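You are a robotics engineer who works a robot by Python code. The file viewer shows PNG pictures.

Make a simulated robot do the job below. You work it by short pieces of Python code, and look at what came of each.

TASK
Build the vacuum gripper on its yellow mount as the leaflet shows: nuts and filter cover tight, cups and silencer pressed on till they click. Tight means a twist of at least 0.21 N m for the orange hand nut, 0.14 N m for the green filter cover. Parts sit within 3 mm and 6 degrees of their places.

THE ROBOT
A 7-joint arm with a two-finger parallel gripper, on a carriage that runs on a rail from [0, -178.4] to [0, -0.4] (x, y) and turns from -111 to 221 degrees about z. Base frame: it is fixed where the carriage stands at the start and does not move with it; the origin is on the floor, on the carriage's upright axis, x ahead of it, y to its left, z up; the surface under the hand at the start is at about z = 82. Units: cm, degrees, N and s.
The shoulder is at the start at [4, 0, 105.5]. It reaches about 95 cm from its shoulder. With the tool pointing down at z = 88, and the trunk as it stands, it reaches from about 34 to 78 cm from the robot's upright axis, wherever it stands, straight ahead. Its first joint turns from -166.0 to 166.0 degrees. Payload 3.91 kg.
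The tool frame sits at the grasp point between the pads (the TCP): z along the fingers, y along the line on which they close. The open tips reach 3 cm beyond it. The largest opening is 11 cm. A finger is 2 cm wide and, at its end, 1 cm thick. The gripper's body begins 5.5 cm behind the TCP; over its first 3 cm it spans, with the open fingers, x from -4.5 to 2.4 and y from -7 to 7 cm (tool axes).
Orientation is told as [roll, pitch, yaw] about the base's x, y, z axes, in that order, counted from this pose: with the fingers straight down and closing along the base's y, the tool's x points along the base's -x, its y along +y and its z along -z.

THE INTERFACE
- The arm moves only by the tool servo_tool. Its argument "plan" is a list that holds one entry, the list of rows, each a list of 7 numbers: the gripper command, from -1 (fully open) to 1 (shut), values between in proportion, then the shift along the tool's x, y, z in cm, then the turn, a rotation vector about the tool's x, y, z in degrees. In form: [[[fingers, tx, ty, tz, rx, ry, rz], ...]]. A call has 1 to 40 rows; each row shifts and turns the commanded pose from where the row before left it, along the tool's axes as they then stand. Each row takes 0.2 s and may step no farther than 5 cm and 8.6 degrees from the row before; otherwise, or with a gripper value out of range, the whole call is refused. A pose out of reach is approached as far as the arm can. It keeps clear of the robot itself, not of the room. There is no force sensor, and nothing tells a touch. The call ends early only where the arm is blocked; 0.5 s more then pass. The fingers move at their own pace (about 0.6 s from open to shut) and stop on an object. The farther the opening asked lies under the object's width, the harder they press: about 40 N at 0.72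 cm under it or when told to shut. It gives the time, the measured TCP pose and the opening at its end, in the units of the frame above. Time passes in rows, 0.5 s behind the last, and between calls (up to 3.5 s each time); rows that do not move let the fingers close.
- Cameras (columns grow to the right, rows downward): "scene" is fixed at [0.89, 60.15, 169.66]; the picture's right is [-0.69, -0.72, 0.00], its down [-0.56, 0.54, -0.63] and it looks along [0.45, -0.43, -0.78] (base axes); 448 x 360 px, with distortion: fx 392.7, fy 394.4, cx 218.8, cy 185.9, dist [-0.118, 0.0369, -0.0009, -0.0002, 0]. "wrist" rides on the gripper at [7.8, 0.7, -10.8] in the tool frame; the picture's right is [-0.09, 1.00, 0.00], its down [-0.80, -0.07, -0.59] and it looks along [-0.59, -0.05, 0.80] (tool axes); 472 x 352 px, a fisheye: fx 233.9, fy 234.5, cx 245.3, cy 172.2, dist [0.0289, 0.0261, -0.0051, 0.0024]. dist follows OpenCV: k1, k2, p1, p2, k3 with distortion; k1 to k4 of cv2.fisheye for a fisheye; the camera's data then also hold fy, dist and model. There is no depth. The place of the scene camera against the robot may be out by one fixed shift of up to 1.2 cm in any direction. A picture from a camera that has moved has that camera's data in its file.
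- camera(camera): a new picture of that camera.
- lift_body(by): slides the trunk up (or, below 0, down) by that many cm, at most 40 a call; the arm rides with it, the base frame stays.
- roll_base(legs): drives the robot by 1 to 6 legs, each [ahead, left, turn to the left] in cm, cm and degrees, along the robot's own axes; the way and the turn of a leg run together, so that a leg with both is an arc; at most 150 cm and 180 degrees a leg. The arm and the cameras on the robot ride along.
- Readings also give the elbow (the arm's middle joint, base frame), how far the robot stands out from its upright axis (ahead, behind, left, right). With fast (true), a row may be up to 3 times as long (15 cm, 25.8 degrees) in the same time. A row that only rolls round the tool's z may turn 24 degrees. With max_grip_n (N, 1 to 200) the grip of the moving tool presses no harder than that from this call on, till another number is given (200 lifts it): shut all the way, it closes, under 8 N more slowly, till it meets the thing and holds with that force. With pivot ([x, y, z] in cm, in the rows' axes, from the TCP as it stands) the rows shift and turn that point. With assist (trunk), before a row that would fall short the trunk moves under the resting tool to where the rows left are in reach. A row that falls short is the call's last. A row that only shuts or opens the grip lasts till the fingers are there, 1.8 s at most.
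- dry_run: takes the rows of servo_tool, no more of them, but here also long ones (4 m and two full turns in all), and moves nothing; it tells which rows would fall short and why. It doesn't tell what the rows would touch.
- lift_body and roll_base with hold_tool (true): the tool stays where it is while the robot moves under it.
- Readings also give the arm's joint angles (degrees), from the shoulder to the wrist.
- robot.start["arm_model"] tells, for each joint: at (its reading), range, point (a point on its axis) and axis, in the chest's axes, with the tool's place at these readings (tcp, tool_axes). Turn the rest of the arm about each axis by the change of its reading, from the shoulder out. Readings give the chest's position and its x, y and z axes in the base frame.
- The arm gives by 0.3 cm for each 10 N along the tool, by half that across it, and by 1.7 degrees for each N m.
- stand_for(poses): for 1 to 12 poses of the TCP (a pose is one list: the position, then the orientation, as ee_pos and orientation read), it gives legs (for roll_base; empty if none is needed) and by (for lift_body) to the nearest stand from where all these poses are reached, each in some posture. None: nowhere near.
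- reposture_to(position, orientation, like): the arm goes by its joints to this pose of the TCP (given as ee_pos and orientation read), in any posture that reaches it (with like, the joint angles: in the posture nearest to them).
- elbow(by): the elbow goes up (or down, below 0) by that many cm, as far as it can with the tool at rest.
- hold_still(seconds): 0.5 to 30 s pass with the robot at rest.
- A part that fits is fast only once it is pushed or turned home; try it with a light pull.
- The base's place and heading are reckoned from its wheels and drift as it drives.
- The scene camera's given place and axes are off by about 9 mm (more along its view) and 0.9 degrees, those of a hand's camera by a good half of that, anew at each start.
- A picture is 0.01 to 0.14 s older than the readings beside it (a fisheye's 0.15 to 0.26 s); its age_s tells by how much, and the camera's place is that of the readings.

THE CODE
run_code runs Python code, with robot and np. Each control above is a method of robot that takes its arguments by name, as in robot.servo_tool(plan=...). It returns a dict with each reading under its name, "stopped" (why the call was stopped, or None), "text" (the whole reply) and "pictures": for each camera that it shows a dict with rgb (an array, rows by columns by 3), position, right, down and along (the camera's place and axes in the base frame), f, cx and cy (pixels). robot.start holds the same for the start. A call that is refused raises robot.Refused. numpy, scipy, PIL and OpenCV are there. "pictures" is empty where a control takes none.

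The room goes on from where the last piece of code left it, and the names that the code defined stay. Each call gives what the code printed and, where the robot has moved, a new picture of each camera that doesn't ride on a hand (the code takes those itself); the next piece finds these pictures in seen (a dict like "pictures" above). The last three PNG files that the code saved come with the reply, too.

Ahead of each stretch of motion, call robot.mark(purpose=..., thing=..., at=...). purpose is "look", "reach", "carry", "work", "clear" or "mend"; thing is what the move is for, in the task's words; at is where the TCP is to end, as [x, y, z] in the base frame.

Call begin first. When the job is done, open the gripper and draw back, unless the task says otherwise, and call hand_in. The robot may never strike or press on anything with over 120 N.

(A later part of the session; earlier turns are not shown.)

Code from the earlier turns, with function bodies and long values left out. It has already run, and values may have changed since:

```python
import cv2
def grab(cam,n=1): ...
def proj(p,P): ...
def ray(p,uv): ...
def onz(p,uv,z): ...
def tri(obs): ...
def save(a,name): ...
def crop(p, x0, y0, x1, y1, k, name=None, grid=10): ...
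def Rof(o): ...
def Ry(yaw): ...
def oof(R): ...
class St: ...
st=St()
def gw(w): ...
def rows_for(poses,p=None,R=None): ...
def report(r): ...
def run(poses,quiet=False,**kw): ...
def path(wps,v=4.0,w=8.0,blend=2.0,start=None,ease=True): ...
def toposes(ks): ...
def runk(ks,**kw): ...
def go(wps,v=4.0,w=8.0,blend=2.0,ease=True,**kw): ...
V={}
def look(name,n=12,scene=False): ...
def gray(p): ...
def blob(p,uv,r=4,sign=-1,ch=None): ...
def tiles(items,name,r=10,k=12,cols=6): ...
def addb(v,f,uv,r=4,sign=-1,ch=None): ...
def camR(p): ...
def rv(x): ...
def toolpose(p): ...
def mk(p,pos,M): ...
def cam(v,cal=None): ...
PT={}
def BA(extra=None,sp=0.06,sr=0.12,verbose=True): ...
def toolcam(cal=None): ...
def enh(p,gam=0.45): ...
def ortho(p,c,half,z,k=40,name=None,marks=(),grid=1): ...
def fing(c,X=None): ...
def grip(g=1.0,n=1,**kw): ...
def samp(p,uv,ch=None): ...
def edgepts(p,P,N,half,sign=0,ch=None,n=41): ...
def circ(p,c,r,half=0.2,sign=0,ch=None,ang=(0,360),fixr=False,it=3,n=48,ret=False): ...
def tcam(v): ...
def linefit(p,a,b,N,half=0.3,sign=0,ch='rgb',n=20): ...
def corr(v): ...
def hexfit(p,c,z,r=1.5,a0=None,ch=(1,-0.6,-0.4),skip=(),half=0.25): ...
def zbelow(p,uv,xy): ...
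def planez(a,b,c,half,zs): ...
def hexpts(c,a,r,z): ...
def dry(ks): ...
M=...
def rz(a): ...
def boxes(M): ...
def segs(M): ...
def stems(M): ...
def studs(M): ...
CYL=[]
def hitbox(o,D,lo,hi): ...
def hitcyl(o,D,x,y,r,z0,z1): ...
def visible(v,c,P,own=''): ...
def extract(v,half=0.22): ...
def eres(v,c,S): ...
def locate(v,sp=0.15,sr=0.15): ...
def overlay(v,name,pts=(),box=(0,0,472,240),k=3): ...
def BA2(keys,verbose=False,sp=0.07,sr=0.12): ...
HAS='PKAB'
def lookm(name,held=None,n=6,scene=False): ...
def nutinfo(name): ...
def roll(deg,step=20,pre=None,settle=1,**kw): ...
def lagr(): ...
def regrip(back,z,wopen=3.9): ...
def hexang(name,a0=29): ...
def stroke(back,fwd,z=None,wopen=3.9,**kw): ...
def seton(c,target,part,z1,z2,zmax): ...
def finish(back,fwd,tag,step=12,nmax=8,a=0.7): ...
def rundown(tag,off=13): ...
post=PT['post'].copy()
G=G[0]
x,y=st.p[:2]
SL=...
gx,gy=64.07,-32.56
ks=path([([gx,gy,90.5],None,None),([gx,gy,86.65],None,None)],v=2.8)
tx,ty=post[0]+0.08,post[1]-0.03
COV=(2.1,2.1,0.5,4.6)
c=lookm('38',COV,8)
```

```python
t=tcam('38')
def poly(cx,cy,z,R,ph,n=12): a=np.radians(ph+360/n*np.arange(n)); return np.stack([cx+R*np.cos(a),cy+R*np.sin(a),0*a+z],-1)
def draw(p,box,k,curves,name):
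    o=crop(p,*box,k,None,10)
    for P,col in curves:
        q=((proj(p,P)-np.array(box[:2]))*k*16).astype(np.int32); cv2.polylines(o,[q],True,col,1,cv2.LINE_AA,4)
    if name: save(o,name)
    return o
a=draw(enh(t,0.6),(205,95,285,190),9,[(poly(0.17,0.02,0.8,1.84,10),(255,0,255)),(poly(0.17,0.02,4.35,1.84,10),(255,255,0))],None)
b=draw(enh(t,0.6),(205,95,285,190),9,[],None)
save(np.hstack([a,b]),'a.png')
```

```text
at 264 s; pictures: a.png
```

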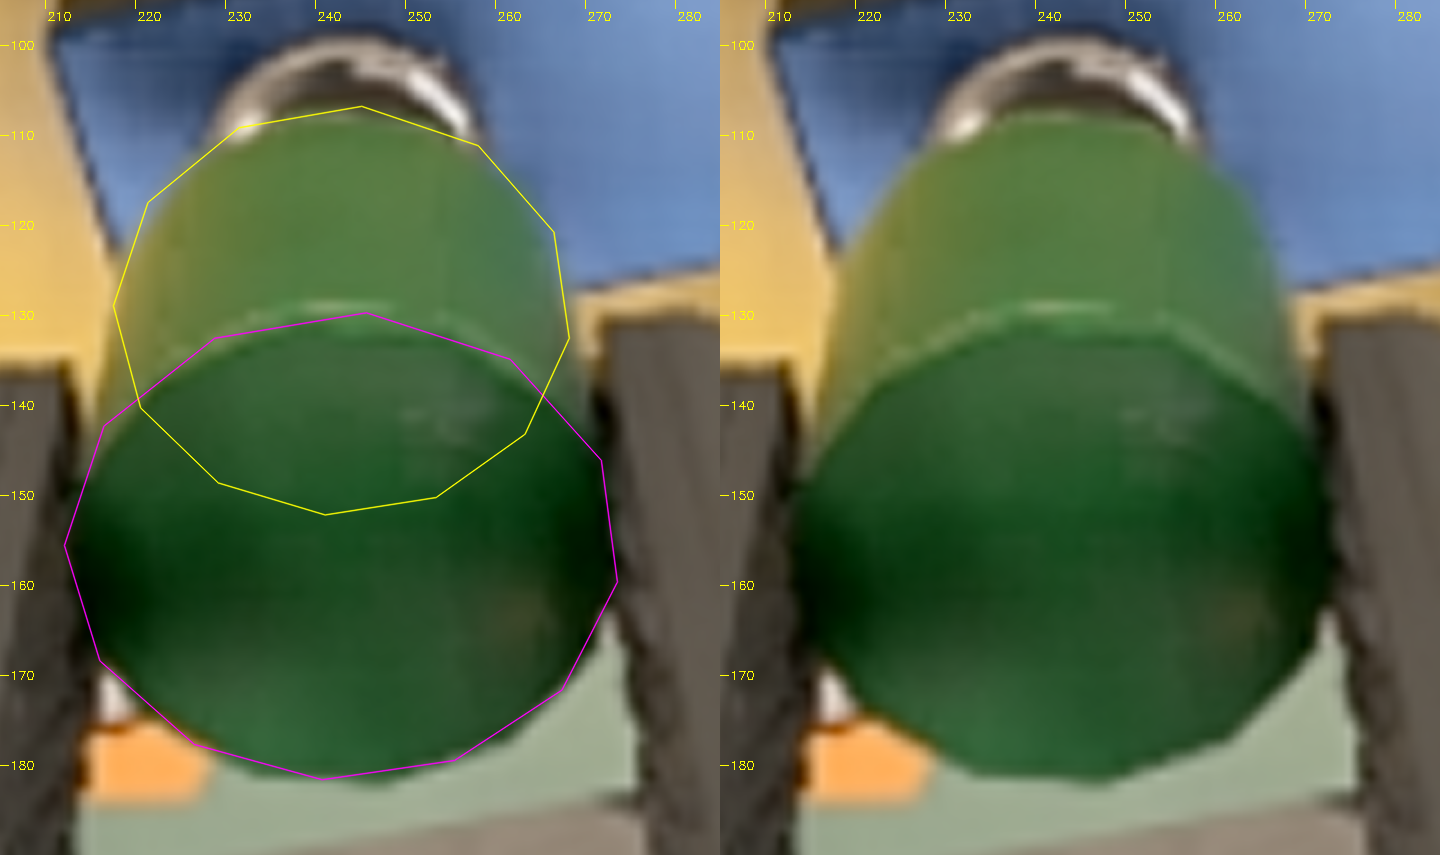

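```python
cv=np.array([0.13,0.01])
seton(c,post,cv,98.9,97.6,98.05)
go([([st.p[0],st.p[1],95.5],None,None)],v=1.0)
c=lookm('39',COV,8); print('post in tool',c['TR'].T@(post-c['T']))
t=tcam('39')
a=draw(enh(t,0.6),(205,95,285,190),6,[(poly(0.13,0.01,0.8,1.84,10),(255,0,255)),(poly(0.13,0.01,4.35,1.84,10),(255,255,0))],'a.png')
```

```text
t 264.7 pos [47.32, 8.24, 97.76] ori [0.0, 0.0, 172.0] w 3.55 err [-0.01 -0.    0.16] [0. 0. 0.] j [-12.0, 18.3, -1.4, 115.6, 0.6, 46.1, -161.9] chz 105.52 
t 265.7 pos [47.44, 8.23, 96.07] ori [0.0, 0.1, 172.0] w 3.55 err [ 0.11 -0.01  0.57] [-0.01 -0.1  -0.  ] j [-11.8, 20.1, -1.2, 116.2, 0.5, 43.6, -161.8] chz 105.56 
39 T [47.3   8.39 96.02] ori [ 1.3000e-01 -4.0000e-02  1.7234e+02] cmd-T [ 0.03 -0.14 -0.52] sd [0.015 0.016 0.014] rms 0.52 {'Py-1': 18, 'Py+1': 11, 'Kx-1': 11, 'Ky-1': 10, 'Kx+1': 25, 'Ax-1': 27, 'Ay-1': 5, 'Ax+1': 47, 'Ay+1': 4, 'Bx-1': 71}
post in tool [0.14015373 0.03307932 2.71090046]
at 266 s; pictures: scene, a.png
```

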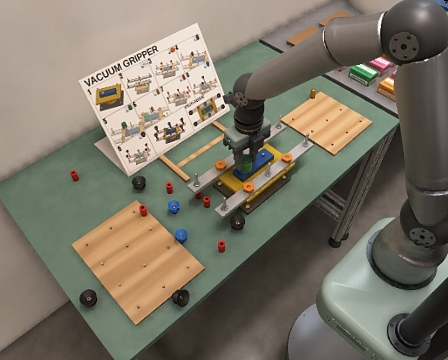

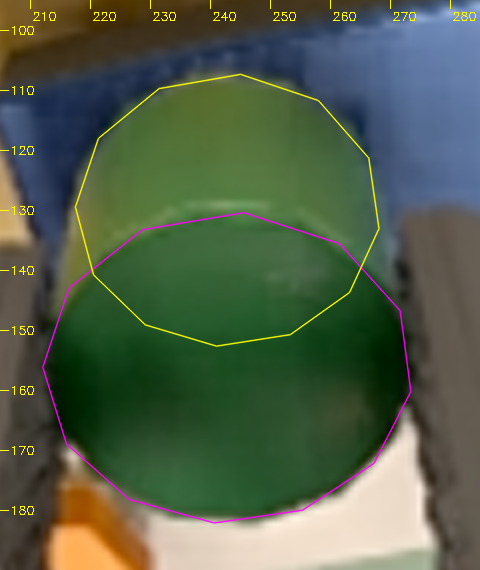

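```python
def rollp(deg,piv,step=23.5,pre_z=None,**kw):
    piv=np.r_[piv,0.]; rows=[]; ks=path([(st.p,st.yaw+deg,None)],w=step); y0=st.yaw
    if pre_z is not None: rows.append([st.g,0,0,float(st.p[2]-pre_z),0,0,0])
    for k in ks: rows.append([st.g,0,0,0,0,0,float(round(-(k[3]-y0),4))]); y0=k[3]
    r=robot.servo_tool(plan=[rows],pivot=[float(a) for a in piv],**kw)
    R1=Ry(y0); st.p=st.p+st.R@piv-R1@piv; st.R=R1; st.yaw=y0; st.last=r
    if pre_z is not None: st.p[2]=pre_z
    report(r)
    if r['stopped']: print(r['text'])
    return r
robot.mark(purpose='work',thing='green filter cover',at=[float(st.p[0]),float(st.p[1]),95.55])
rollp(-170,cv,pre_z=95.62,max_grip_n=16); look('40',4); print('lag',lagr())
if lagr()<0.6:
    rollp(-160,cv); look('41',4); print('lag',lagr())
tiles([(v,enh(V[v],0.6),(243,146)) for v in ('39','40','41') if v in V],'b.png',r=42,k=6,cols=3)
```

```text
t 268.1 pos [47.5, 8.25, 96.08] ori [0.2, -0.1, 2.1] w 3.57 err [-0.09  0.04  0.46] [ 0.2  -0.09  0.1 ] j [-43.5, 24.9, -39.5, 115.9, 21.7, 46.5, -10.8] chz 105.45 
lag 0.09999999999999432
t 270.2 pos [47.42, 8.27, 95.99] ori [0.1, 0.4, -158.0] w 3.57 err [0.09 0.09 0.37] [ 0.06 -0.41 -0.  ] j [-66.4, 45.5, -75.3, 116.5, 51.9, 61.5, 123.8] chz 105.46 
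lag 0.0
at 270 s; pictures: scene, b.png
```

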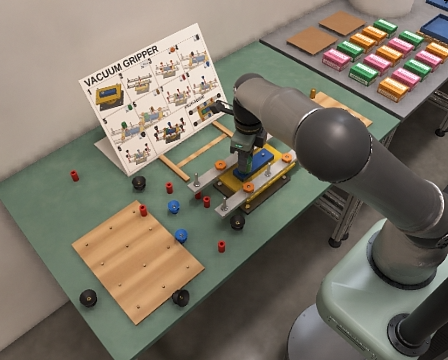

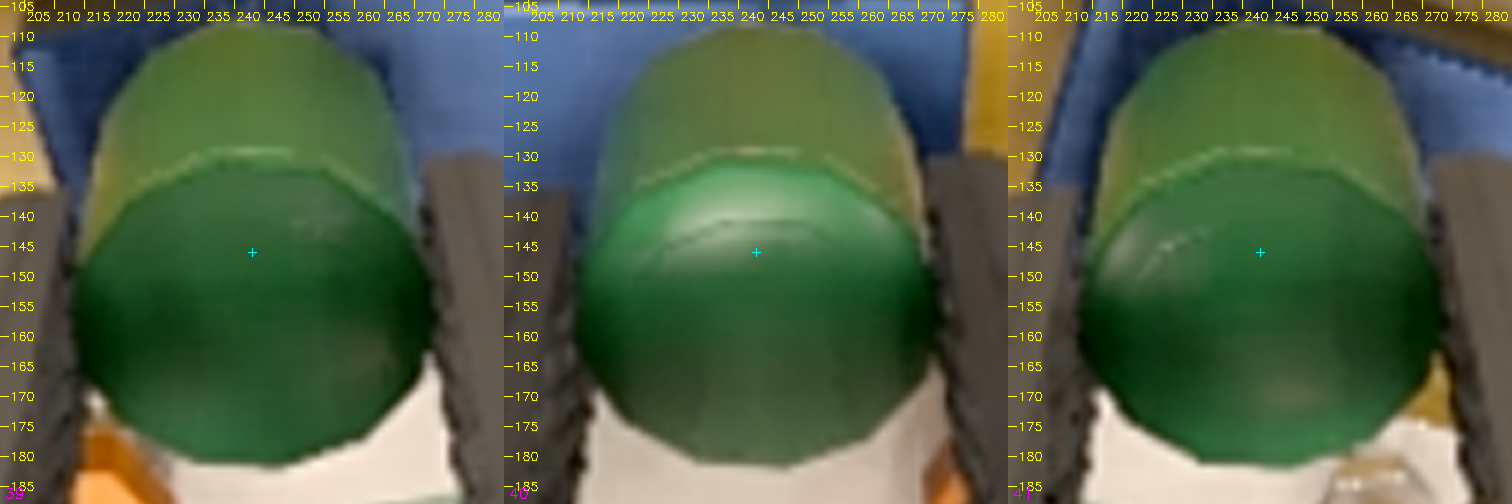

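```python
V['41'].update(has=HAS,cyl=list(CYL),held=COV); c=locate('41',sr=0.8); print('post in tool',c['TR'].T@(post-c['T']))
ax=st.p+st.R@np.r_[cv,0]; print(ax)
def cover_stroke(back,fwd,z):
    g=gw(4.7); p=np.array([ax[0],ax[1],z]); yaw=st.yaw
    ks=[np.r_[st.p,yaw,g]]
    if np.linalg.norm(p-st.p)>0.01: ks.append(np.r_[p,yaw+8,g]); y1=yaw+8
    else: y1=yaw
    ks+=path([(p,yaw+back,None)],w=23.5,start=(p,y1,g)); yaw+=back; ks.append(np.r_[p,yaw,1.0])
    ks+=path([(p,yaw-fwd,None)],w=23.5,start=(p,yaw,1.0))
    return runk(ks)
cover_stroke(330,170,95.55); look('42',4); print('lag',lagr())
if lagr()<0.5:
    roll(-160,step=23.5,settle=0); look('43',6); print('lag',lagr())
    V['43'].update(has=HAS,cyl=list(CYL),held=COV); c=locate('43',sr=0.8)
tiles([(v,enh(V[v],0.6),(243,146)) for v in ('41','42','43') if v in V],'b.png',r=42,k=6,cols=3)
```

```text
41 T [47.27  8.3  95.9 ] ori [ 1.4000e-01  3.9000e-01 -1.5572e+02] cmd-T [ 0.06 -0.13 -0.28] sd [0.02  0.022 0.015] rms 0.48 {'Py-1': 17, 'Py+1': 19, 'Ky-1': 10, 'Kx+1': 13, 'Ax-1': 18, 'Ax+1': 25, 'Ay+1': 6, 'Bx-1': 55, 'By-1': 3}
post in tool [0.1454928  0.03716411 2.59239273]
[47.45799705  8.21572175 95.62      ]
t 277.4 pos [47.51, 8.34, 95.68] ori [0.2, 0.1, 2.1] w 3.62 err [0.05 0.12 0.13] [0.2  0.11 0.1 ] j [-43.2, 25.0, -39.1, 116.3, 22.0, 46.0, -11.0] chz 105.42 
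lag 0.09999999999999432
t 279.5 pos [47.53, 8.34, 95.63] ori [-0.1, 0.2, -158.0] w 3.62 err [0.07 0.12 0.08] [ 0.17 -0.15  0.  ] j [-66.0, 45.6, -74.7, 116.4, 52.0, 61.3, 124.0] chz 105.42 
lag 0.0
43 T [47.41  8.35 95.58] ori [ 2.0000e-02  1.8000e-01 -1.5607e+02] cmd-T [ 0.05 -0.14 -0.03] sd [0.02  0.023 0.016] rms 0.53 {'Py-1': 15, 'Py+1': 19, 'Ky-1': 10, 'Kx+1': 16, 'Ax-1': 18, 'Ax+1': 24, 'Ay+1': 6, 'Bx-1': 65, 'By-1': 3}
at 279 s; pictures: scene, b.png
```

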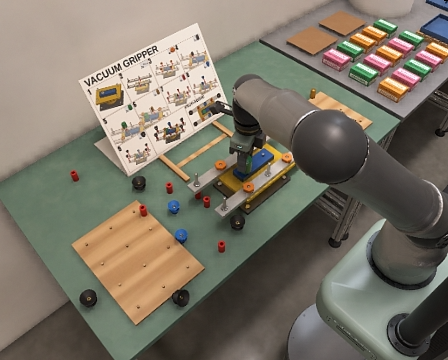

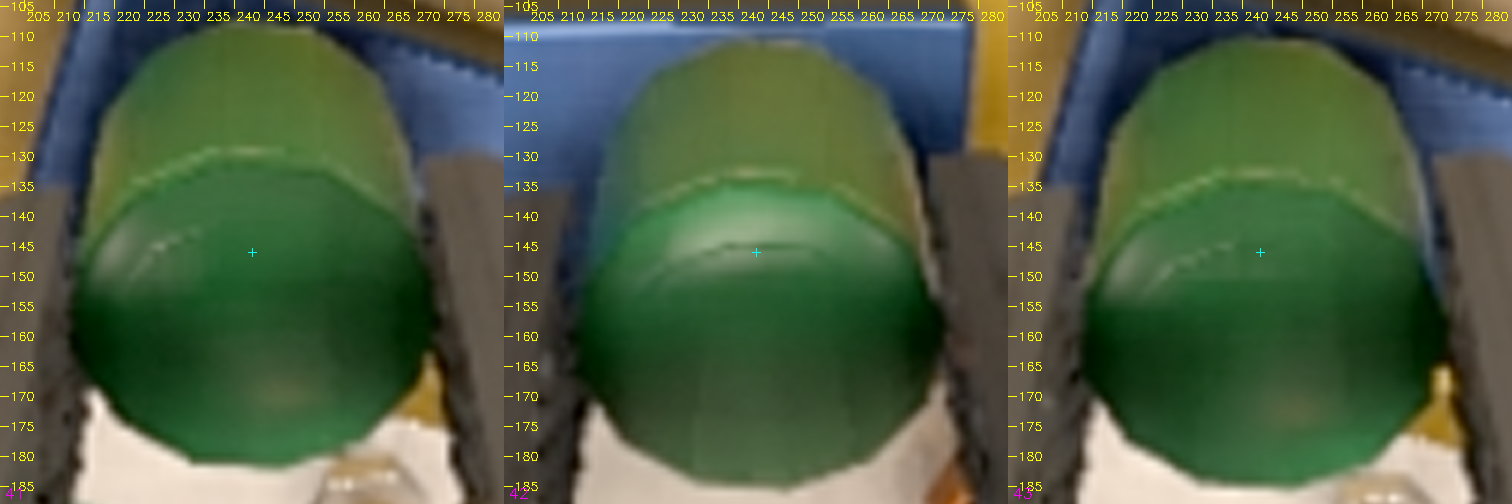

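```python
def cphase(name,z=0.68):
    t=tcam(name); a=np.radians(np.linspace(125,235,56)); N=np.stack([np.cos(a),np.sin(a),0*a],-1)
    off,S=edgepts(t,np.array([0,0,z])+1.8*N,N,0.25,0,'rgb'); best=[]
    for ph in np.arange(0,30,1.):
        m=1.78/np.cos(((a-np.radians(ph))%(np.pi/6))-np.pi/12)-1.8
        A=np.stack([np.cos(a),np.sin(a),0*a+1],-1); x_=np.linalg.lstsq(A,off-m,rcond=None)[0]; best.append(np.mean(np.abs(off-m-A@x_)))
    return int(np.argmin(best)),round(min(best),3)
print([cphase(v) for v in ('39','40','41','42','43')])
tot=660; names=['43']; done=False
for rep in range(2):
    for j,f in enumerate((170,160)):
        if j==0: cover_stroke(330,f,95.5)
        else: roll(-f,step=23.5,settle=0)
        tot+=f; nm='c%d'%tot; look(nm,4); names.append(nm); ph=cphase(nm); print('   total',tot,'lag',round(lagr(),2),'phase',ph)
        if lagr()>0.45 or abs((ph[0]-cphase('43')[0]+15)%30-15)>5: done=True; break
    if done: break
tiles([(v,enh(V[v],0.6),(243,148)) for v in names],'b.png',r=42,k=4,cols=5)
```

```text
[(26, np.float64(0.013)), (25, np.float64(0.012)), (29, np.float64(0.023)), (24, np.float64(0.009)), (24, np.float64(0.014))]
t 286.8 pos [47.51, 8.26, 95.62] ori [0.2, 0.0, 1.9] w 3.58 err [0.05 0.04 0.12] [ 0.2   0.01 -0.1 ] j [-42.7, 25.0, -38.6, 116.2, 21.8, 45.8, -10.6] chz 105.42 
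   total 830 lag -0.1 phase (25, np.float64(0.006))
t 289.4 pos [47.41, 8.17, 95.62] ori [-0.1, 0.2, -157.9] w 3.58 err [-0.05 -0.05  0.12] [ 0.17 -0.15  0.1 ] j [-65.9, 45.3, -74.3, 116.5, 51.7, 60.8, 124.1] chz 105.41 
   total 990 lag 0.1 phase (25, np.float64(0.008))
t 296.5 pos [47.54, 8.14, 95.74] ori [-0.1, -0.2, 2.3] w 3.64 err [ 0.08 -0.08  0.24] [-0.09 -0.2   0.3 ] j [-43.9, 24.9, -39.8, 116.4, 22.0, 45.9, -11.0] chz 105.42 
   total 1160 lag 0.3 phase (6, np.float64(0.008))
at 297 s; pictures: scene, b.png
```

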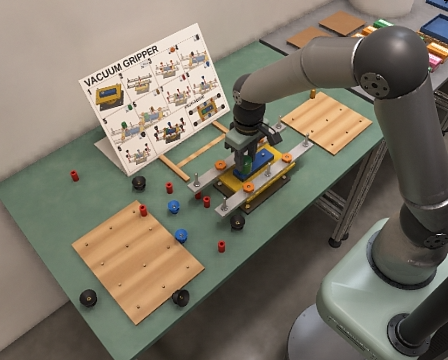

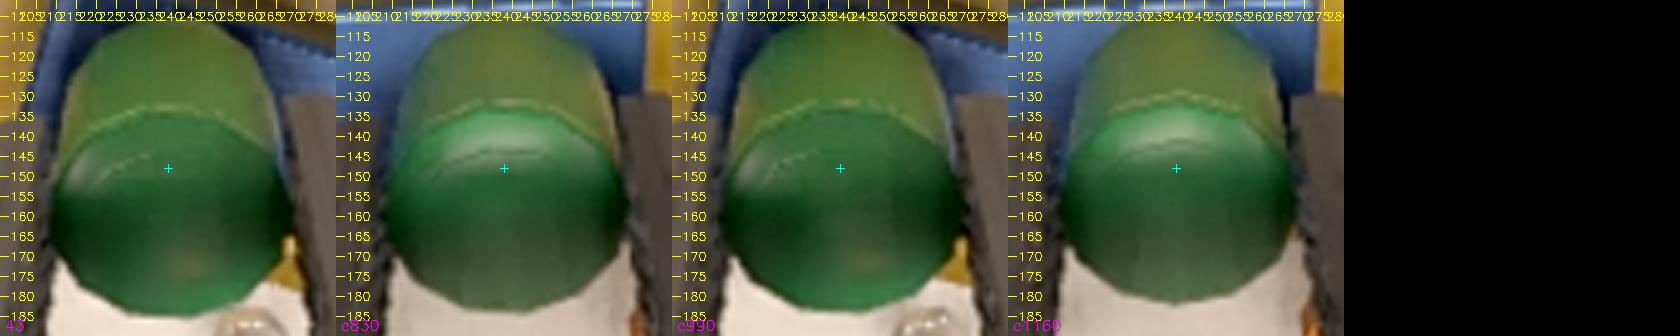

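```python
names=['c1160']
for i in range(4):
    roll(-7,step=7,settle=0,max_grip_n=22); nm='d%d'%i; look(nm,4); names.append(nm); print('   lag',round(lagr(),2),'phase',cphase(nm))
    if lagr()>=0.75: break
V[nm].update(has=HAS,cyl=list(CYL),held=COV); c=locate(nm,sr=0.8)
print(circ(c,[post[0],post[1],94.72],1.8,0.25,0,'rgb',ang=(-55,55),fixr=True),circ(c,[post[0],post[1],91.17],1.8,0.25,0,'rgb',ang=(130,230),fixr=True),post)
```

```text
t 297.7 pos [47.5, 8.14, 95.74] ori [0.0, -0.1, -4.5] w 3.54 err [ 0.04 -0.08  0.24] [-0.01 -0.1   0.5 ] j [-44.8, 25.4, -41.0, 116.3, 22.9, 46.2, -5.1] chz 105.43 
   lag 0.5 phase (29, np.float64(0.01))
t 298.4 pos [47.58, 8.13, 95.72] ori [0.1, -0.1, -10.7] w 3.57 err [ 0.12 -0.09  0.22] [ 0.08 -0.12  1.3 ] j [-45.7, 25.8, -42.3, 116.2, 23.8, 46.5, 0.3] chz 105.42 
   lag 1.3 phase (24, np.float64(0.012))
d1 T [47.65  8.12 95.88] ori [  0.95   1.62 -10.16] cmd-T [-0.19  0.1  -0.38] sd [0.028 0.033 0.023] rms 1.4 {'Py-1': 17, 'Py+1': 18, 'Kx-1': 18, 'Ky-1': 10, 'Ax+1': 30, 'Bx-1': 8, 'Bx+1': 6, 'By+1': 6}
(array([47.76435097,  8.15518736, 94.72      ]), 1.8, 0.016420337945354024) (array([47.45059635,  8.39669079, 91.17      ]), 1.8, 0.028444056274467888) [47.43579148  8.32882871 93.31181312]
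at 298 s; pictures: scene
```

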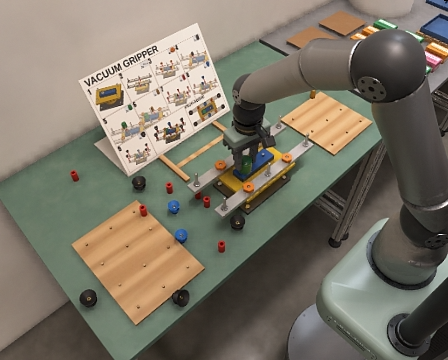

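```python
CYL[-1]=(47.44,8.33,2.1,91.2,94.85)
x,y=st.p[:2]
robot.mark(purpose='clear',thing='green filter cover',at=[float(x),float(y),100.0])
grip(gw(4.7),max_grip_n=200); print('lag',lagr())
robot.mark(purpose='reach',thing='silencer',at=[59.2,-38.2,86.85])
go([([x,y,100.3],None,None),([59.2,-35,100.3],-8,gw(3.8)),([59.2,-38.2,97],None,None),([59.2,-38.2,92.0],None,None)],v=4.5,blend=2.5)
p=look('44',10,True); c=cam('44'); print(corr('44'),c['T'])
crop(V['44'],190,70,300,170,8,'a.png',10)
```

```text
t 298.9 pos [47.44, 8.13, 95.63] ori [0.0, -0.1, -11.7] w 4.66 err [-0.02 -0.09  0.13] [-0.02 -0.1   0.3 ] j [-45.8, 25.9, -42.5, 116.5, 24.0, 46.3, 1.0] chz 105.42 
lag 0.30000000000001137
t 302.4 pos [59.26, -38.19, 92.23] ori [-0.1, 0.3, -7.8] w 3.84 err [0.06 0.01 0.23] [-0.06  0.31  0.2 ] j [17.1, 59.4, -37.3, 60.8, 33.6, 69.6, -43.6] chz 105.63 
[ 0.00533938  0.04824873 -0.19341522] [ 59.19466062 -38.24824873  92.19341522]
at 302 s; pictures: scene, a.png
```

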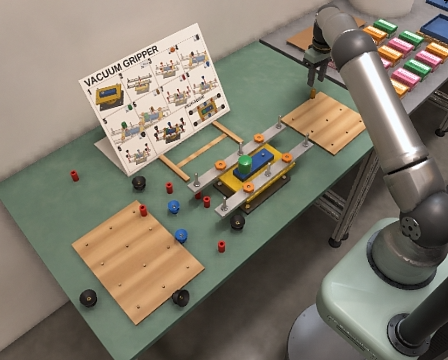

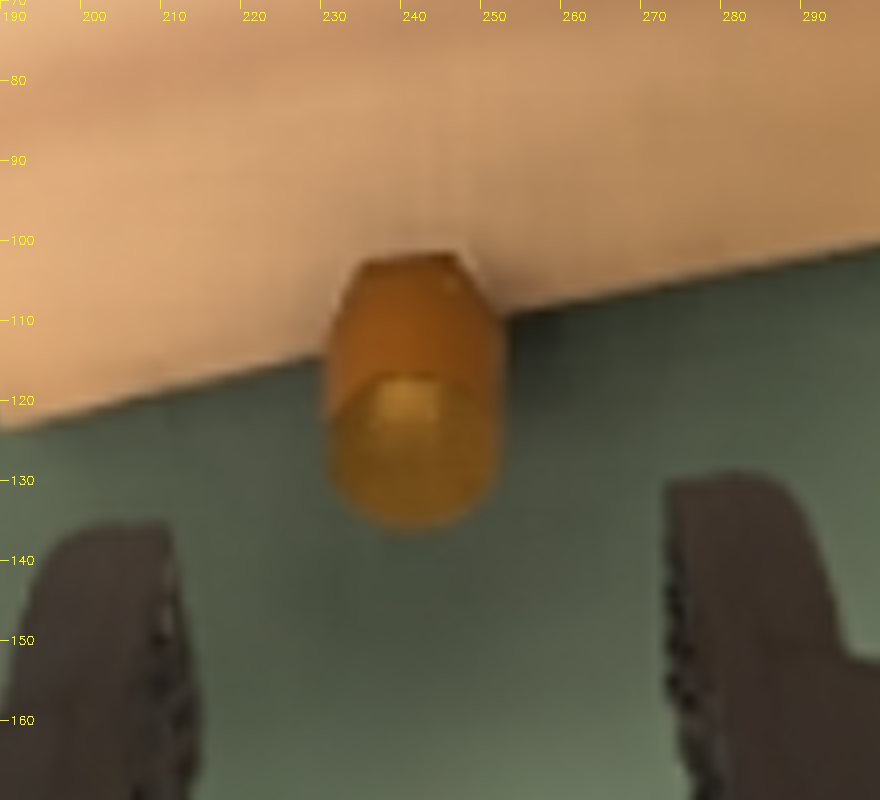

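```python
B=onz(c,[(235.2,102.7),(247,101.3),(253.3,110),(230.5,113)],83.05); print(B, np.linalg.norm(B[0]-B[1]))
e=B[1]-B[0]; e/=np.linalg.norm(e); nrm=np.array([e[1],-e[0],0]); print((B[0]+B[1])/2+nrm*0.866*np.linalg.norm(B[0]-B[1]))
for z in (85.8,86.0,86.2): print(z,circ(c,onz(c,(241.8,126.5),z)[0],0.85,0.2,0,'rgb',ang=(-100,80)), circ(cam('36'),onz(cam('36'),(284,34),z)[0],0.85,0.2,0,'rgb',ang=(90,270)))
print(onz(c,[(200,121),(290,102.5)],83.05), onz(cam('36'),[(270,12),(290,80)],83.05))
```

```text
[[ 58.42818618 -38.81473105  83.05      ]
 [ 58.54142559 -37.76001673  83.05      ]
 [ 59.48613421 -37.38990248  83.05      ]
 [ 59.29601414 -39.47655073  83.05      ]] 1.0607758839780428
[ 59.39818849 -38.38543922  83.05      ]
85.8 (array([ 59.59907811, -38.47387059,  85.8       ]), 0.8706590211683175, 0.006587413873077819) (array([ 59.19326241, -38.1951764 ,  85.8       ]), 0.9013613549421478, 0.007227723853974188)
86.0 (array([ 59.51212301, -38.45161227,  86.        ]), 0.855718909359335, 0.005931536671991977) (array([ 59.22029048, -38.21816684,  86.        ]), 0.8918392094808408, 0.007516915767974641)
86.2 (array([ 59.41583073, -38.42719412,  86.2       ]), 0.8493629114159397, 0.0056928817333257165) (array([ 59.24737907, -38.24130143,  86.2       ]), 0.8820606948273297, 0.007335527183101653)
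[[ 59.36790302 -42.46119202  83.05      ]
 [ 59.46448453 -33.99323625  83.05      ]] [[ 59.3198299  -40.04755949  83.05      ]
 [ 59.45856945 -33.74862543  83.05      ]]
at 302 s; pictures: none, as the robot has not moved
```

```python
gx,gy=59.41,-38.36
ks=path([([gx,gy,90.3],-3,None),([gx,gy,86.75],None,None)],v=2.6,blend=1); ks.append(np.r_[ks[-1][:4],1.0]); runk(ks,max_grip_n=40)
look('45',6); print(cam('45')['T'])
assert 1.4<st.last['width']<2.1
sil=PT['sil'].copy(); tx,ty=sil[0]+0.03,sil[1]-0.08
robot.mark(purpose='carry',thing='silencer',at=[float(tx),float(ty),95.0])
go([([gx,gy,95],None,None),([55,-25,101],None,None),([tx,ty,101],0,None),([tx,ty,96.6],None,None)],v=4.5,blend=3)
SIL=(1.2,1.2,0.4,4.1)
c=lookm('46',SIL,8)
t=tcam('46'); print(circ(t,[0,0,0.75],0.85,0.2,0,'rgb',ang=(100,260)))
print('pin in tool',c['TR'].T@(sil-c['T']))
overlay('46','a.png',list(stems(M).values())+list(studs(M).values())+[post,PT['sil']],k=3)
tiles([(v,enh(V[v],0.6),(243,146)) for v in ('45','46')],'b.png',r=34,k=8,cols=2)
```

```text
t 304.2 pos [59.52, -38.48, 86.92] ori [0.0, 0.3, -3.1] w 1.68 err [ 0.11 -0.12  0.17] [ 0.02  0.3  -0.1 ] j [18.5, 63.1, -34.2, 61.0, 33.4, 64.9, -48.2] chz 105.49 
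[ 59.40425409 -38.55951087  86.85979001]
t 307.4 pos [47.61, 0.95, 96.84] ori [-0.1, -0.2, 0.0] w 1.68 err [ 0.14 -0.08  0.24] [-0.1 -0.2 -0. ] j [-36.4, 23.4, -41.7, 117.1, 21.1, 46.9, -17.7] chz 105.47 
46 T [47.44  1.07 96.86] ori [-0.18  0.04  0.12] cmd-T [ 0.03 -0.04 -0.26] sd [0.014 0.016 0.013] rms 0.37 {'Py-1': 15, 'Py+1': 15, 'Kx-1': 25, 'Ky-1': 4, 'Kx+1': 3, 'Ay-1': 3, 'Ax+1': 73, 'Bx-1': 50, 'By-1': 6, 'Bx+1': 38, 'By+1': 5}
(array([-0.04963227, -0.00820216,  0.75      ]), 0.997066859196943, 0.017945345428384774)
pin in tool [-7.39738223e-04  5.28616378e-02  4.89263229e+00]
at 307 s; pictures: scene, a.png, b.png
```

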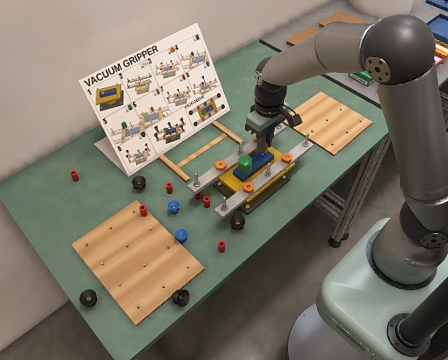

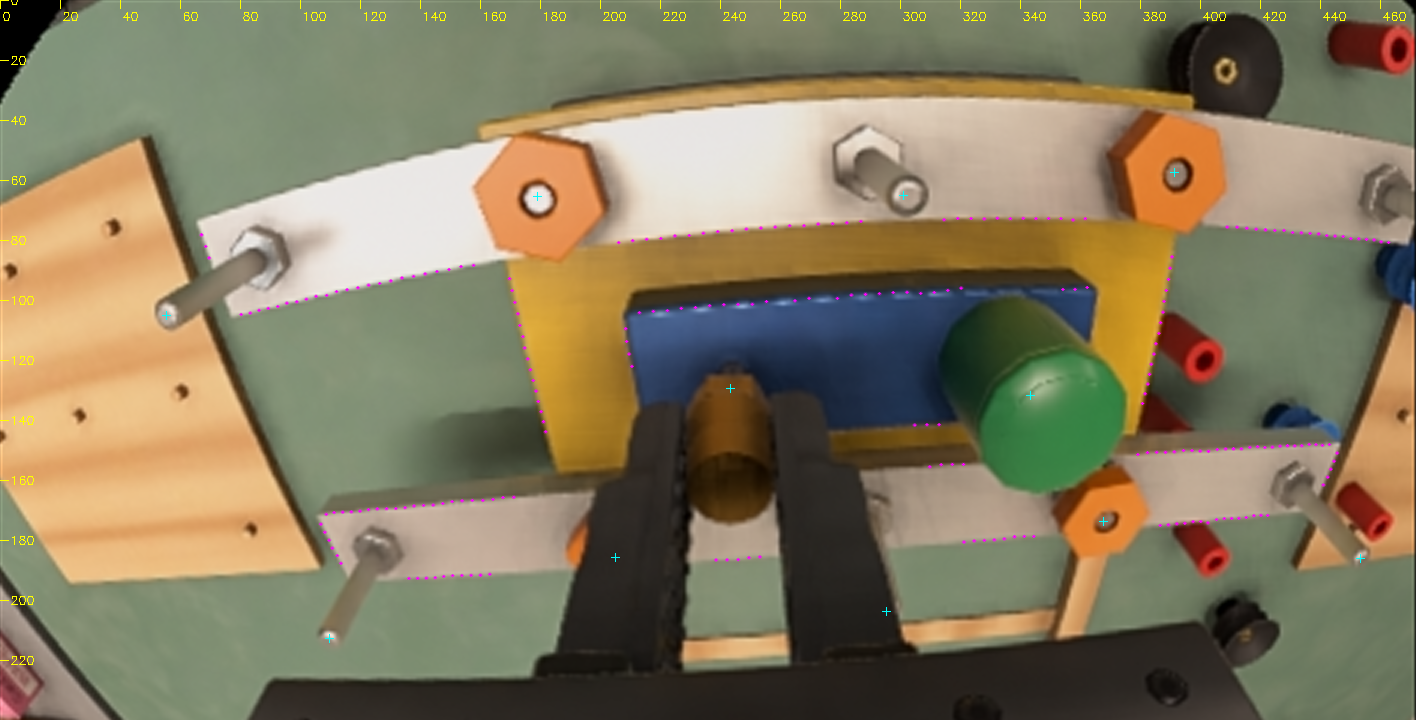

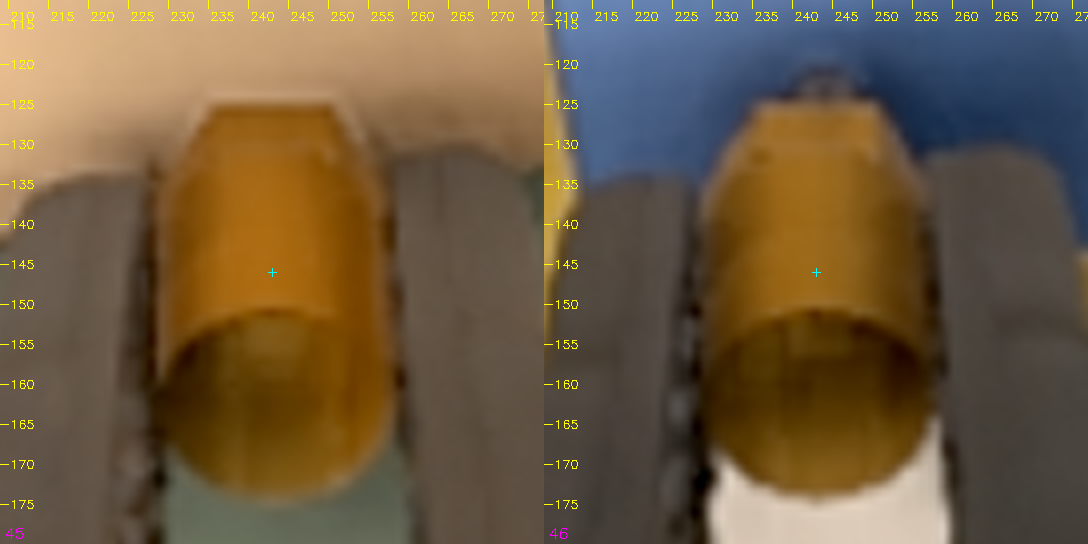

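```python
B=onz(t,[(235.2,124.8),(250.5,124.7)],3.81); L=np.linalg.norm(B[0]-B[1]); e=(B[1]-B[0])/L; ctr=(B[0]+B[1])/2+np.array([-e[1],e[0],0])*0.866*L; print(B,L,ctr)
print(onz(t,[(243.2,151),(243.5,174.3)],0.65))
print('pin base',circ(c,[sil[0],sil[1],91.17],0.39,0.15,0,'rgb',ang=(130,230),fixr=True),sil)
sv=np.array([np.clip(ctr[0],-0.12,0.12),0.0])
seton(c,sil,sv,96.3,95.2,96.0)
c=lookm('47',SIL,6); print('pin in tool',c['TR'].T@(sil-c['T']))
tiles([(v,enh(V[v],0.6),(243,146)) for v in ('46','47')],'b.png',r=34,k=8,cols=2)
```

```text
[[ 0.93512706 -0.44490949  3.81      ]
 [ 0.84268721  0.60150225  3.81      ]] 1.0504868620119614 [-1.72854299e-02 -1.75652585e-03  3.81000000e+00]
[[ 0.71237628  0.08223538  0.65      ]
 [-0.96265104 -0.05882108  0.65      ]]
pin base (array([47.42815357,  1.12981764, 91.17      ]), 0.39, 0.005757391288616798) [47.44132462  1.10969418 91.96418352]
t 308.5 pos [47.58, 1.03, 95.49] ori [0.0, -0.3, 0.0] w 1.68 err [ 0.13 -0.05  0.29] [ 0.  -0.3  0. ] j [-35.3, 24.7, -40.5, 117.8, 22.5, 45.0, -18.9] chz 105.47 
47 T [47.48  1.1  95.48] ori [-0.01 -0.15  0.19] cmd-T [-0.03 -0.01 -0.28] sd [0.011 0.017 0.012] rms 0.52 {'Py-1': 14, 'Py+1': 13, 'Kx-1': 23, 'Ky-1': 3, 'Kx+1': 3, 'Ay-1': 3, 'Ax+1': 68, 'Bx-1': 51, 'By-1': 6, 'Bx+1': 6, 'By+1': 5}
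pin in tool [0.04817697 0.01483653 3.51407242]
at 309 s; pictures: scene, b.png
```

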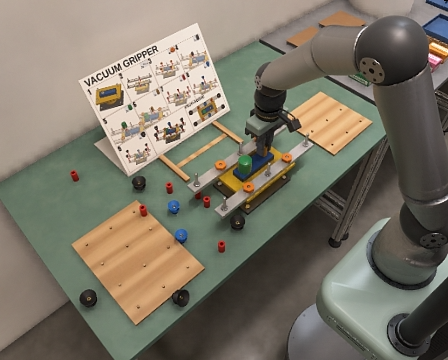

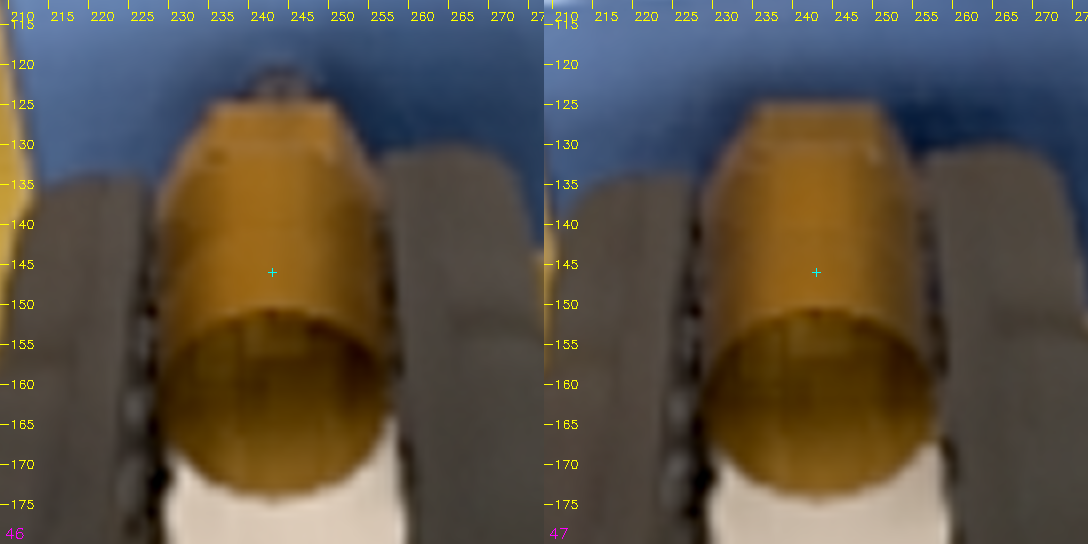

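```python
robot.mark(purpose='work',thing='silencer',at=[float(st.p[0]),float(st.p[1]),94.95])
x,y=st.p[0]-0.03,st.p[1]
go([([x,y,94.1],None,None)],v=0.45)
c=lookm('48',SIL,6); print('pin in tool',c['TR'].T@(sil-c['T']))
tiles([(v,enh(V[v],0.6),(243,146)) for v in ('47','48')],'b.png',r=34,k=8,cols=2)
```

```text
t 309.5 pos [47.6, 1.13, 94.8] ori [-0.1, -0.4, 0.0] w 1.68 err [0.18 0.05 0.7 ] [-0.1 -0.4 -0. ] j [-34.8, 25.3, -39.9, 118.0, 23.2, 44.0, -19.3] chz 105.5 
48 T [47.53  1.09 94.84] ori [-0.03 -0.3   0.23] cmd-T [-0.1  -0.01 -0.74] sd [0.011 0.017 0.011] rms 0.39 {'Py-1': 14, 'Py+1': 12, 'Kx-1': 27, 'Kx+1': 3, 'Ay-1': 3, 'Ax+1': 66, 'Bx-1': 50, 'By-1': 6, 'Bx+1': 6, 'By+1': 4}
pin in tool [0.10038705 0.01718606 2.87277341]
at 310 s; pictures: scene, b.png
```

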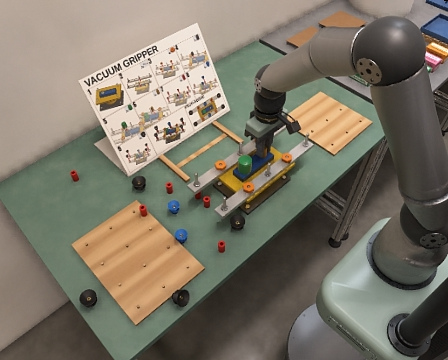

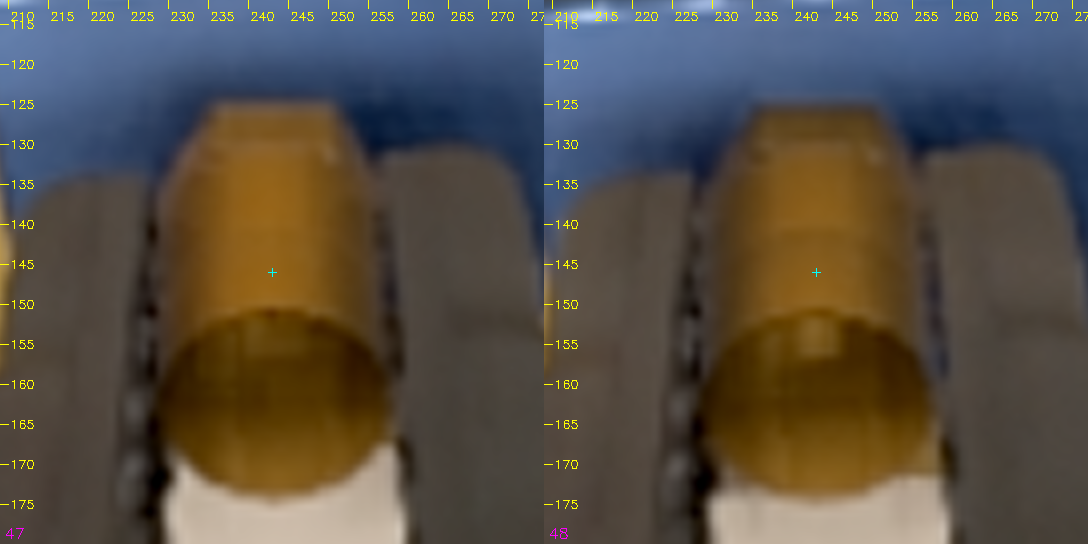

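```python
go([([x,y,93.7],None,None)],v=0.4)
c=lookm('49',SIL,5); zs_=c['T'][2]
go([([x,y,zs_-0.26+0.27],None,None)],v=0.5)
c=lookm('50',SIL,5); print('rose',c['T'][2]-zs_)
tiles([(v,enh(V[v],0.6),(243,146)) for v in ('49','50')],'b.png',r=34,k=6,cols=2)
```

```text
t 310.0 pos [47.6, 1.13, 94.8] ori [0.0, -0.4, 0.0] w 1.68 err [0.18 0.05 1.1 ] [ 0.  -0.4  0. ] j [-34.7, 25.3, -39.8, 118.0, 23.2, 44.0, -19.4] chz 105.49 
49 T [47.52  1.09 94.84] ori [-0.04 -0.36  0.23] cmd-T [-0.1  -0.01 -1.14] sd [0.011 0.017 0.011] rms 0.44 {'Py-1': 14, 'Py+1': 12, 'Kx-1': 26, 'Kx+1': 3, 'Ay-1': 3, 'Ax+1': 66, 'Bx-1': 50, 'By-1': 6, 'Bx+1': 6, 'By+1': 4}
t 311.0 pos [47.6, 1.13, 94.8] ori [-0.1, -0.4, 0.0] w 1.68 err [ 0.18  0.05 -0.05] [-0.1 -0.4 -0. ] j [-34.9, 25.0, -39.9, 118.2, 22.9, 44.0, -19.1] chz 105.44 
50 T [47.53  1.1  94.83] ori [-0.1  -0.33  0.22] cmd-T [-0.11 -0.02  0.01] sd [0.01  0.017 0.011] rms 0.39 {'Py-1': 14, 'Py+1': 12, 'Kx-1': 26, 'Kx+1': 3, 'Ay-1': 3, 'Ax+1': 66, 'Bx-1': 50, 'By-1': 6, 'Bx+1': 7, 'By+1': 4}
rose -0.0042514284896384424
at 311 s; pictures: scene, b.png
```

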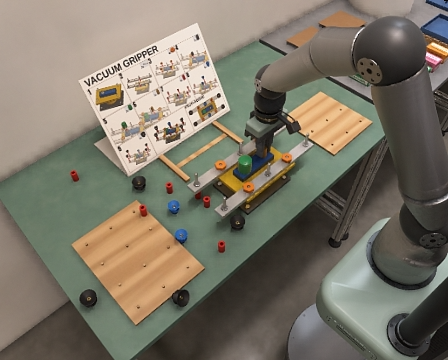

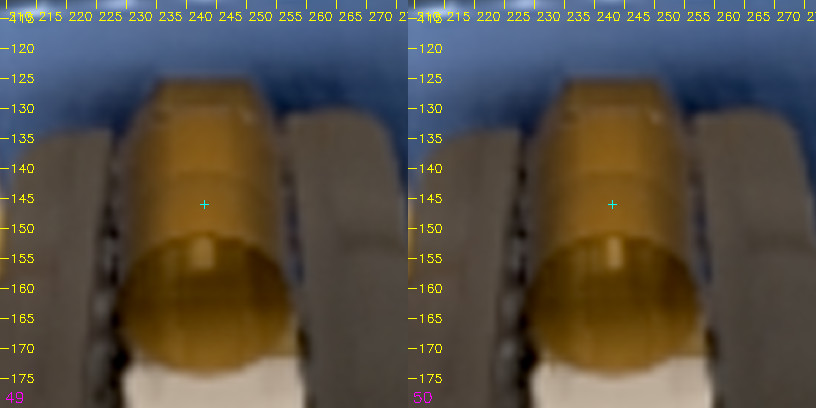

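```python
go([([x,y,95.1],None,None)],v=0.3)
c=lookm('51',SIL,5); print('rose',c['T'][2]-zs_)
for v in ('49','51'): print(circ(tcam(v),[-0.1,0,0.65],0.85,0.15,0,'rgb',ang=(120,240),fixr=True))
```

```text
t 311.7 pos [47.62, 1.01, 95.27] ori [-0.1, -0.3, 0.1] w 1.68 err [ 0.2  -0.07  0.17] [-0.1 -0.3  0.1] j [-35.2, 24.8, -40.2, 118.0, 22.4, 44.6, -18.6] chz 105.48 
51 T [47.48  1.1  95.1 ] ori [-0.11 -0.28  0.21] cmd-T [-0.05 -0.02 -0.  ] sd [0.011 0.018 0.011] rms 0.39 {'Py-1': 14, 'Py+1': 13, 'Kx-1': 24, 'Kx+1': 3, 'Ay-1': 3, 'Ax+1': 67, 'Bx-1': 50, 'By-1': 6, 'Bx+1': 6, 'By+1': 4}
rose 0.26642261496013475
(array([-0.15369519, -0.00542419,  0.65      ]), 0.85, 0.010598451474662596)
(array([-0.15298283,  0.00481326,  0.65      ]), 0.85, 0.010120197495021355)
at 312 s; pictures: scene
```

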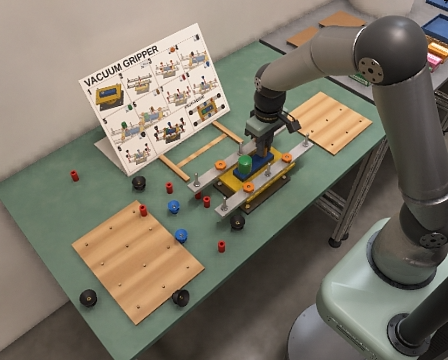

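```python
robot.mark(purpose='mend',thing='silencer',at=[float(x),float(y),96.0])
go([([x,y,96.0],None,None)],v=0.45)
c=lookm('52',SIL,6); print('pin in tool',c['TR'].T@(sil-c['T']))
t=tcam('52'); print(circ(t,[-0.1,0,0.65],0.85,0.15,0,'rgb',ang=(120,240),fixr=True))
tiles([(v,enh(V[v],0.6),(243,146)) for v in ('46','51','52')],'b.png',r=34,k=8,cols=3)
```

```text
t 312.8 pos [47.49, 0.92, 96.28] ori [-0.1, -0.1, 0.0] w 1.68 err [ 0.07 -0.16  0.28] [-0.1 -0.1 -0. ] j [-35.6, 23.8, -40.7, 117.4, 21.4, 46.0, -17.9] chz 105.48 
52 T [47.41  1.16 96.06] ori [-0.16  0.09  0.16] cmd-T [ 0.01 -0.07 -0.06] sd [0.013 0.017 0.012] rms 0.43 {'Py-1': 14, 'Py+1': 14, 'Kx-1': 25, 'Ky-1': 3, 'Kx+1': 3, 'Ay-1': 3, 'Ax+1': 71, 'Bx-1': 50, 'By-1': 6, 'Bx+1': 38, 'By+1': 5}
pin in tool [-0.03522094 -0.03500679  4.09440793]
(array([-0.15193417,  0.00300759,  0.65      ]), 0.85, 0.0066511961067936)
at 313 s; pictures: scene, b.png
```

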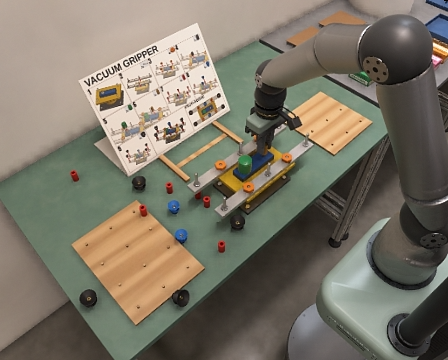

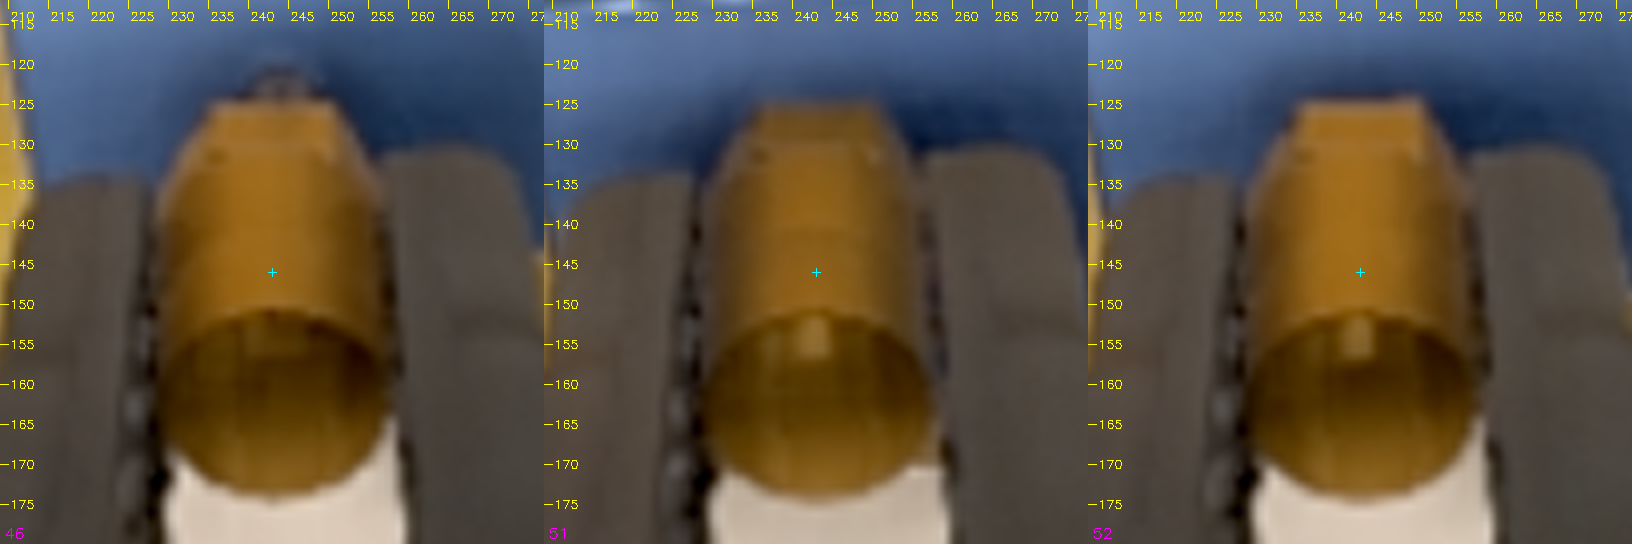

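```python
x,y=47.52,1.05
robot.mark(purpose='work',thing='silencer',at=[float(x),float(y),94.85])
go([([x,y,95.8],None,None),([x,y,94.75],None,None)],v=0.25,blend=0.05)
c=lookm('53',SIL,5); print('pin in tool',c['TR'].T@(sil-c['T']))
go([([x,y,93.3],None,None)],v=0.3)
c=lookm('54',SIL,5); print('pin in tool',c['TR'].T@(sil-c['T']))
for v in ('52','53','54'): print(circ(tcam(v),[-0.1,0,0.65],0.85,0.15,0,'rgb',ang=(120,240),fixr=True))
tiles([(v,enh(V[v],0.6),(243,146)) for v in ('53','54')],'b.png',r=34,k=8,cols=2)
```

```text
t 314.4 pos [47.54, 0.95, 94.97] ori [-0.1, -0.1, 0.0] w 1.68 err [ 0.02 -0.1   0.22] [-0.1 -0.1 -0. ] j [-34.6, 25.1, -39.6, 117.9, 22.7, 44.4, -18.9] chz 105.57 
53 T [47.52  1.11 94.94] ori [-0.04  0.    0.19] cmd-T [ 0.   -0.06 -0.19] sd [0.011 0.017 0.011] rms 0.46 {'Py-1': 14, 'Py+1': 12, 'Kx-1': 25, 'Kx+1': 3, 'Ay-1': 3, 'Ax+1': 67, 'Bx-1': 50, 'By-1': 6, 'Bx+1': 6, 'By+1': 4}
pin in tool [7.36923277e-02 1.35892248e-03 2.97406542e+00]
t 315.8 pos [47.62, 0.98, 94.6] ori [0.1, -0.3, -0.1] w 1.72 err [ 0.1  -0.07  1.3 ] [ 0.1 -0.3 -0.1] j [-33.9, 25.5, -39.1, 117.9, 23.2, 43.9, -19.4] chz 105.63 
54 T [47.54  1.08 94.83] ori [ 0.16 -0.16  0.2 ] cmd-T [-0.02 -0.03 -1.53] sd [0.011 0.017 0.011] rms 0.45 {'Py-1': 14, 'Py+1': 12, 'Kx-1': 26, 'Kx+1': 3, 'Ay-1': 3, 'Ax+1': 66, 'Bx-1': 50, 'By-1': 6, 'Bx+1': 6, 'By+1': 5}
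pin in tool [0.1056979  0.0170637  2.86199207]
(array([-0.15193417,  0.00300759,  0.65      ]), 0.85, 0.0066511961067936)
(array([-0.15326534, -0.00069077,  0.65      ]), 0.85, 0.009095193957574632)
(array([-1.61097094e-01,  1.46624465e-05,  6.50000000e-01]), 0.85, 0.012014747601658216)
at 316 s; pictures: scene, b.png
```

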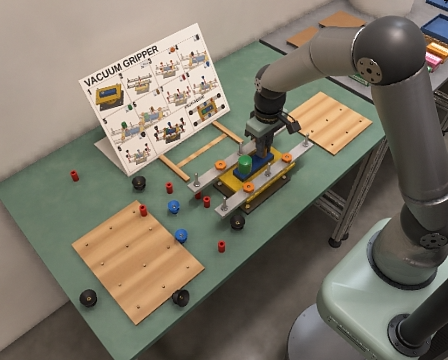

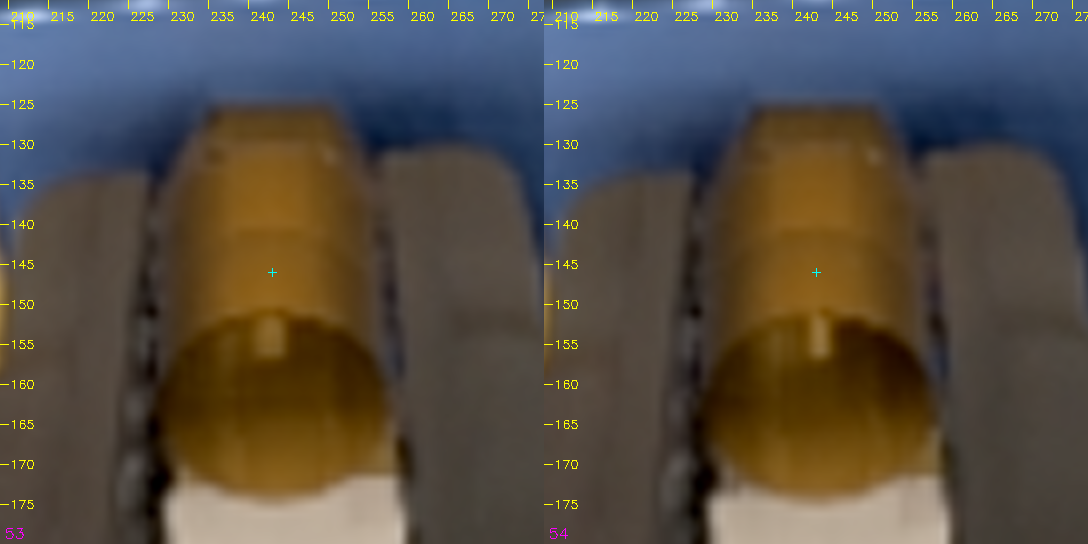

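```python
go([([x,y,94.6],None,None),([x,y,94.9],None,None)],v=0.4,blend=0)
c=lookm('55',SIL,6); print('pin in tool',c['TR'].T@(sil-c['T']),'rose',c['T'][2]-cam('54')['T'][2])
print(circ(tcam('55'),[-0.1,0,0.65],0.85,0.15,0,'rgb',ang=(120,240),fixr=True))
```

```text
t 317.4 pos [47.69, 1.16, 95.11] ori [-0.1, -0.1, 0.1] w 1.69 err [0.17 0.11 0.21] [-0.1 -0.1  0.1] j [-34.4, 25.0, -39.4, 117.7, 22.3, 44.6, -18.6] chz 105.46 
55 T [47.54  1.07 95.01] ori [-0.03 -0.04  0.2 ] cmd-T [-0.02 -0.02 -0.11] sd [0.011 0.017 0.011] rms 0.52 {'Py-1': 14, 'Py+1': 12, 'Kx-1': 26, 'Kx+1': 3, 'Ay-1': 3, 'Ax+1': 67, 'Bx-1': 50, 'By-1': 6, 'Bx+1': 7, 'By+1': 4}
pin in tool [0.1046955  0.04171795 3.04508643] rose 0.1829629191792037
(array([-0.28545432, -0.00333021,  0.65      ]), 0.85, 0.006003417350165907)
at 317 s; pictures: scene
```

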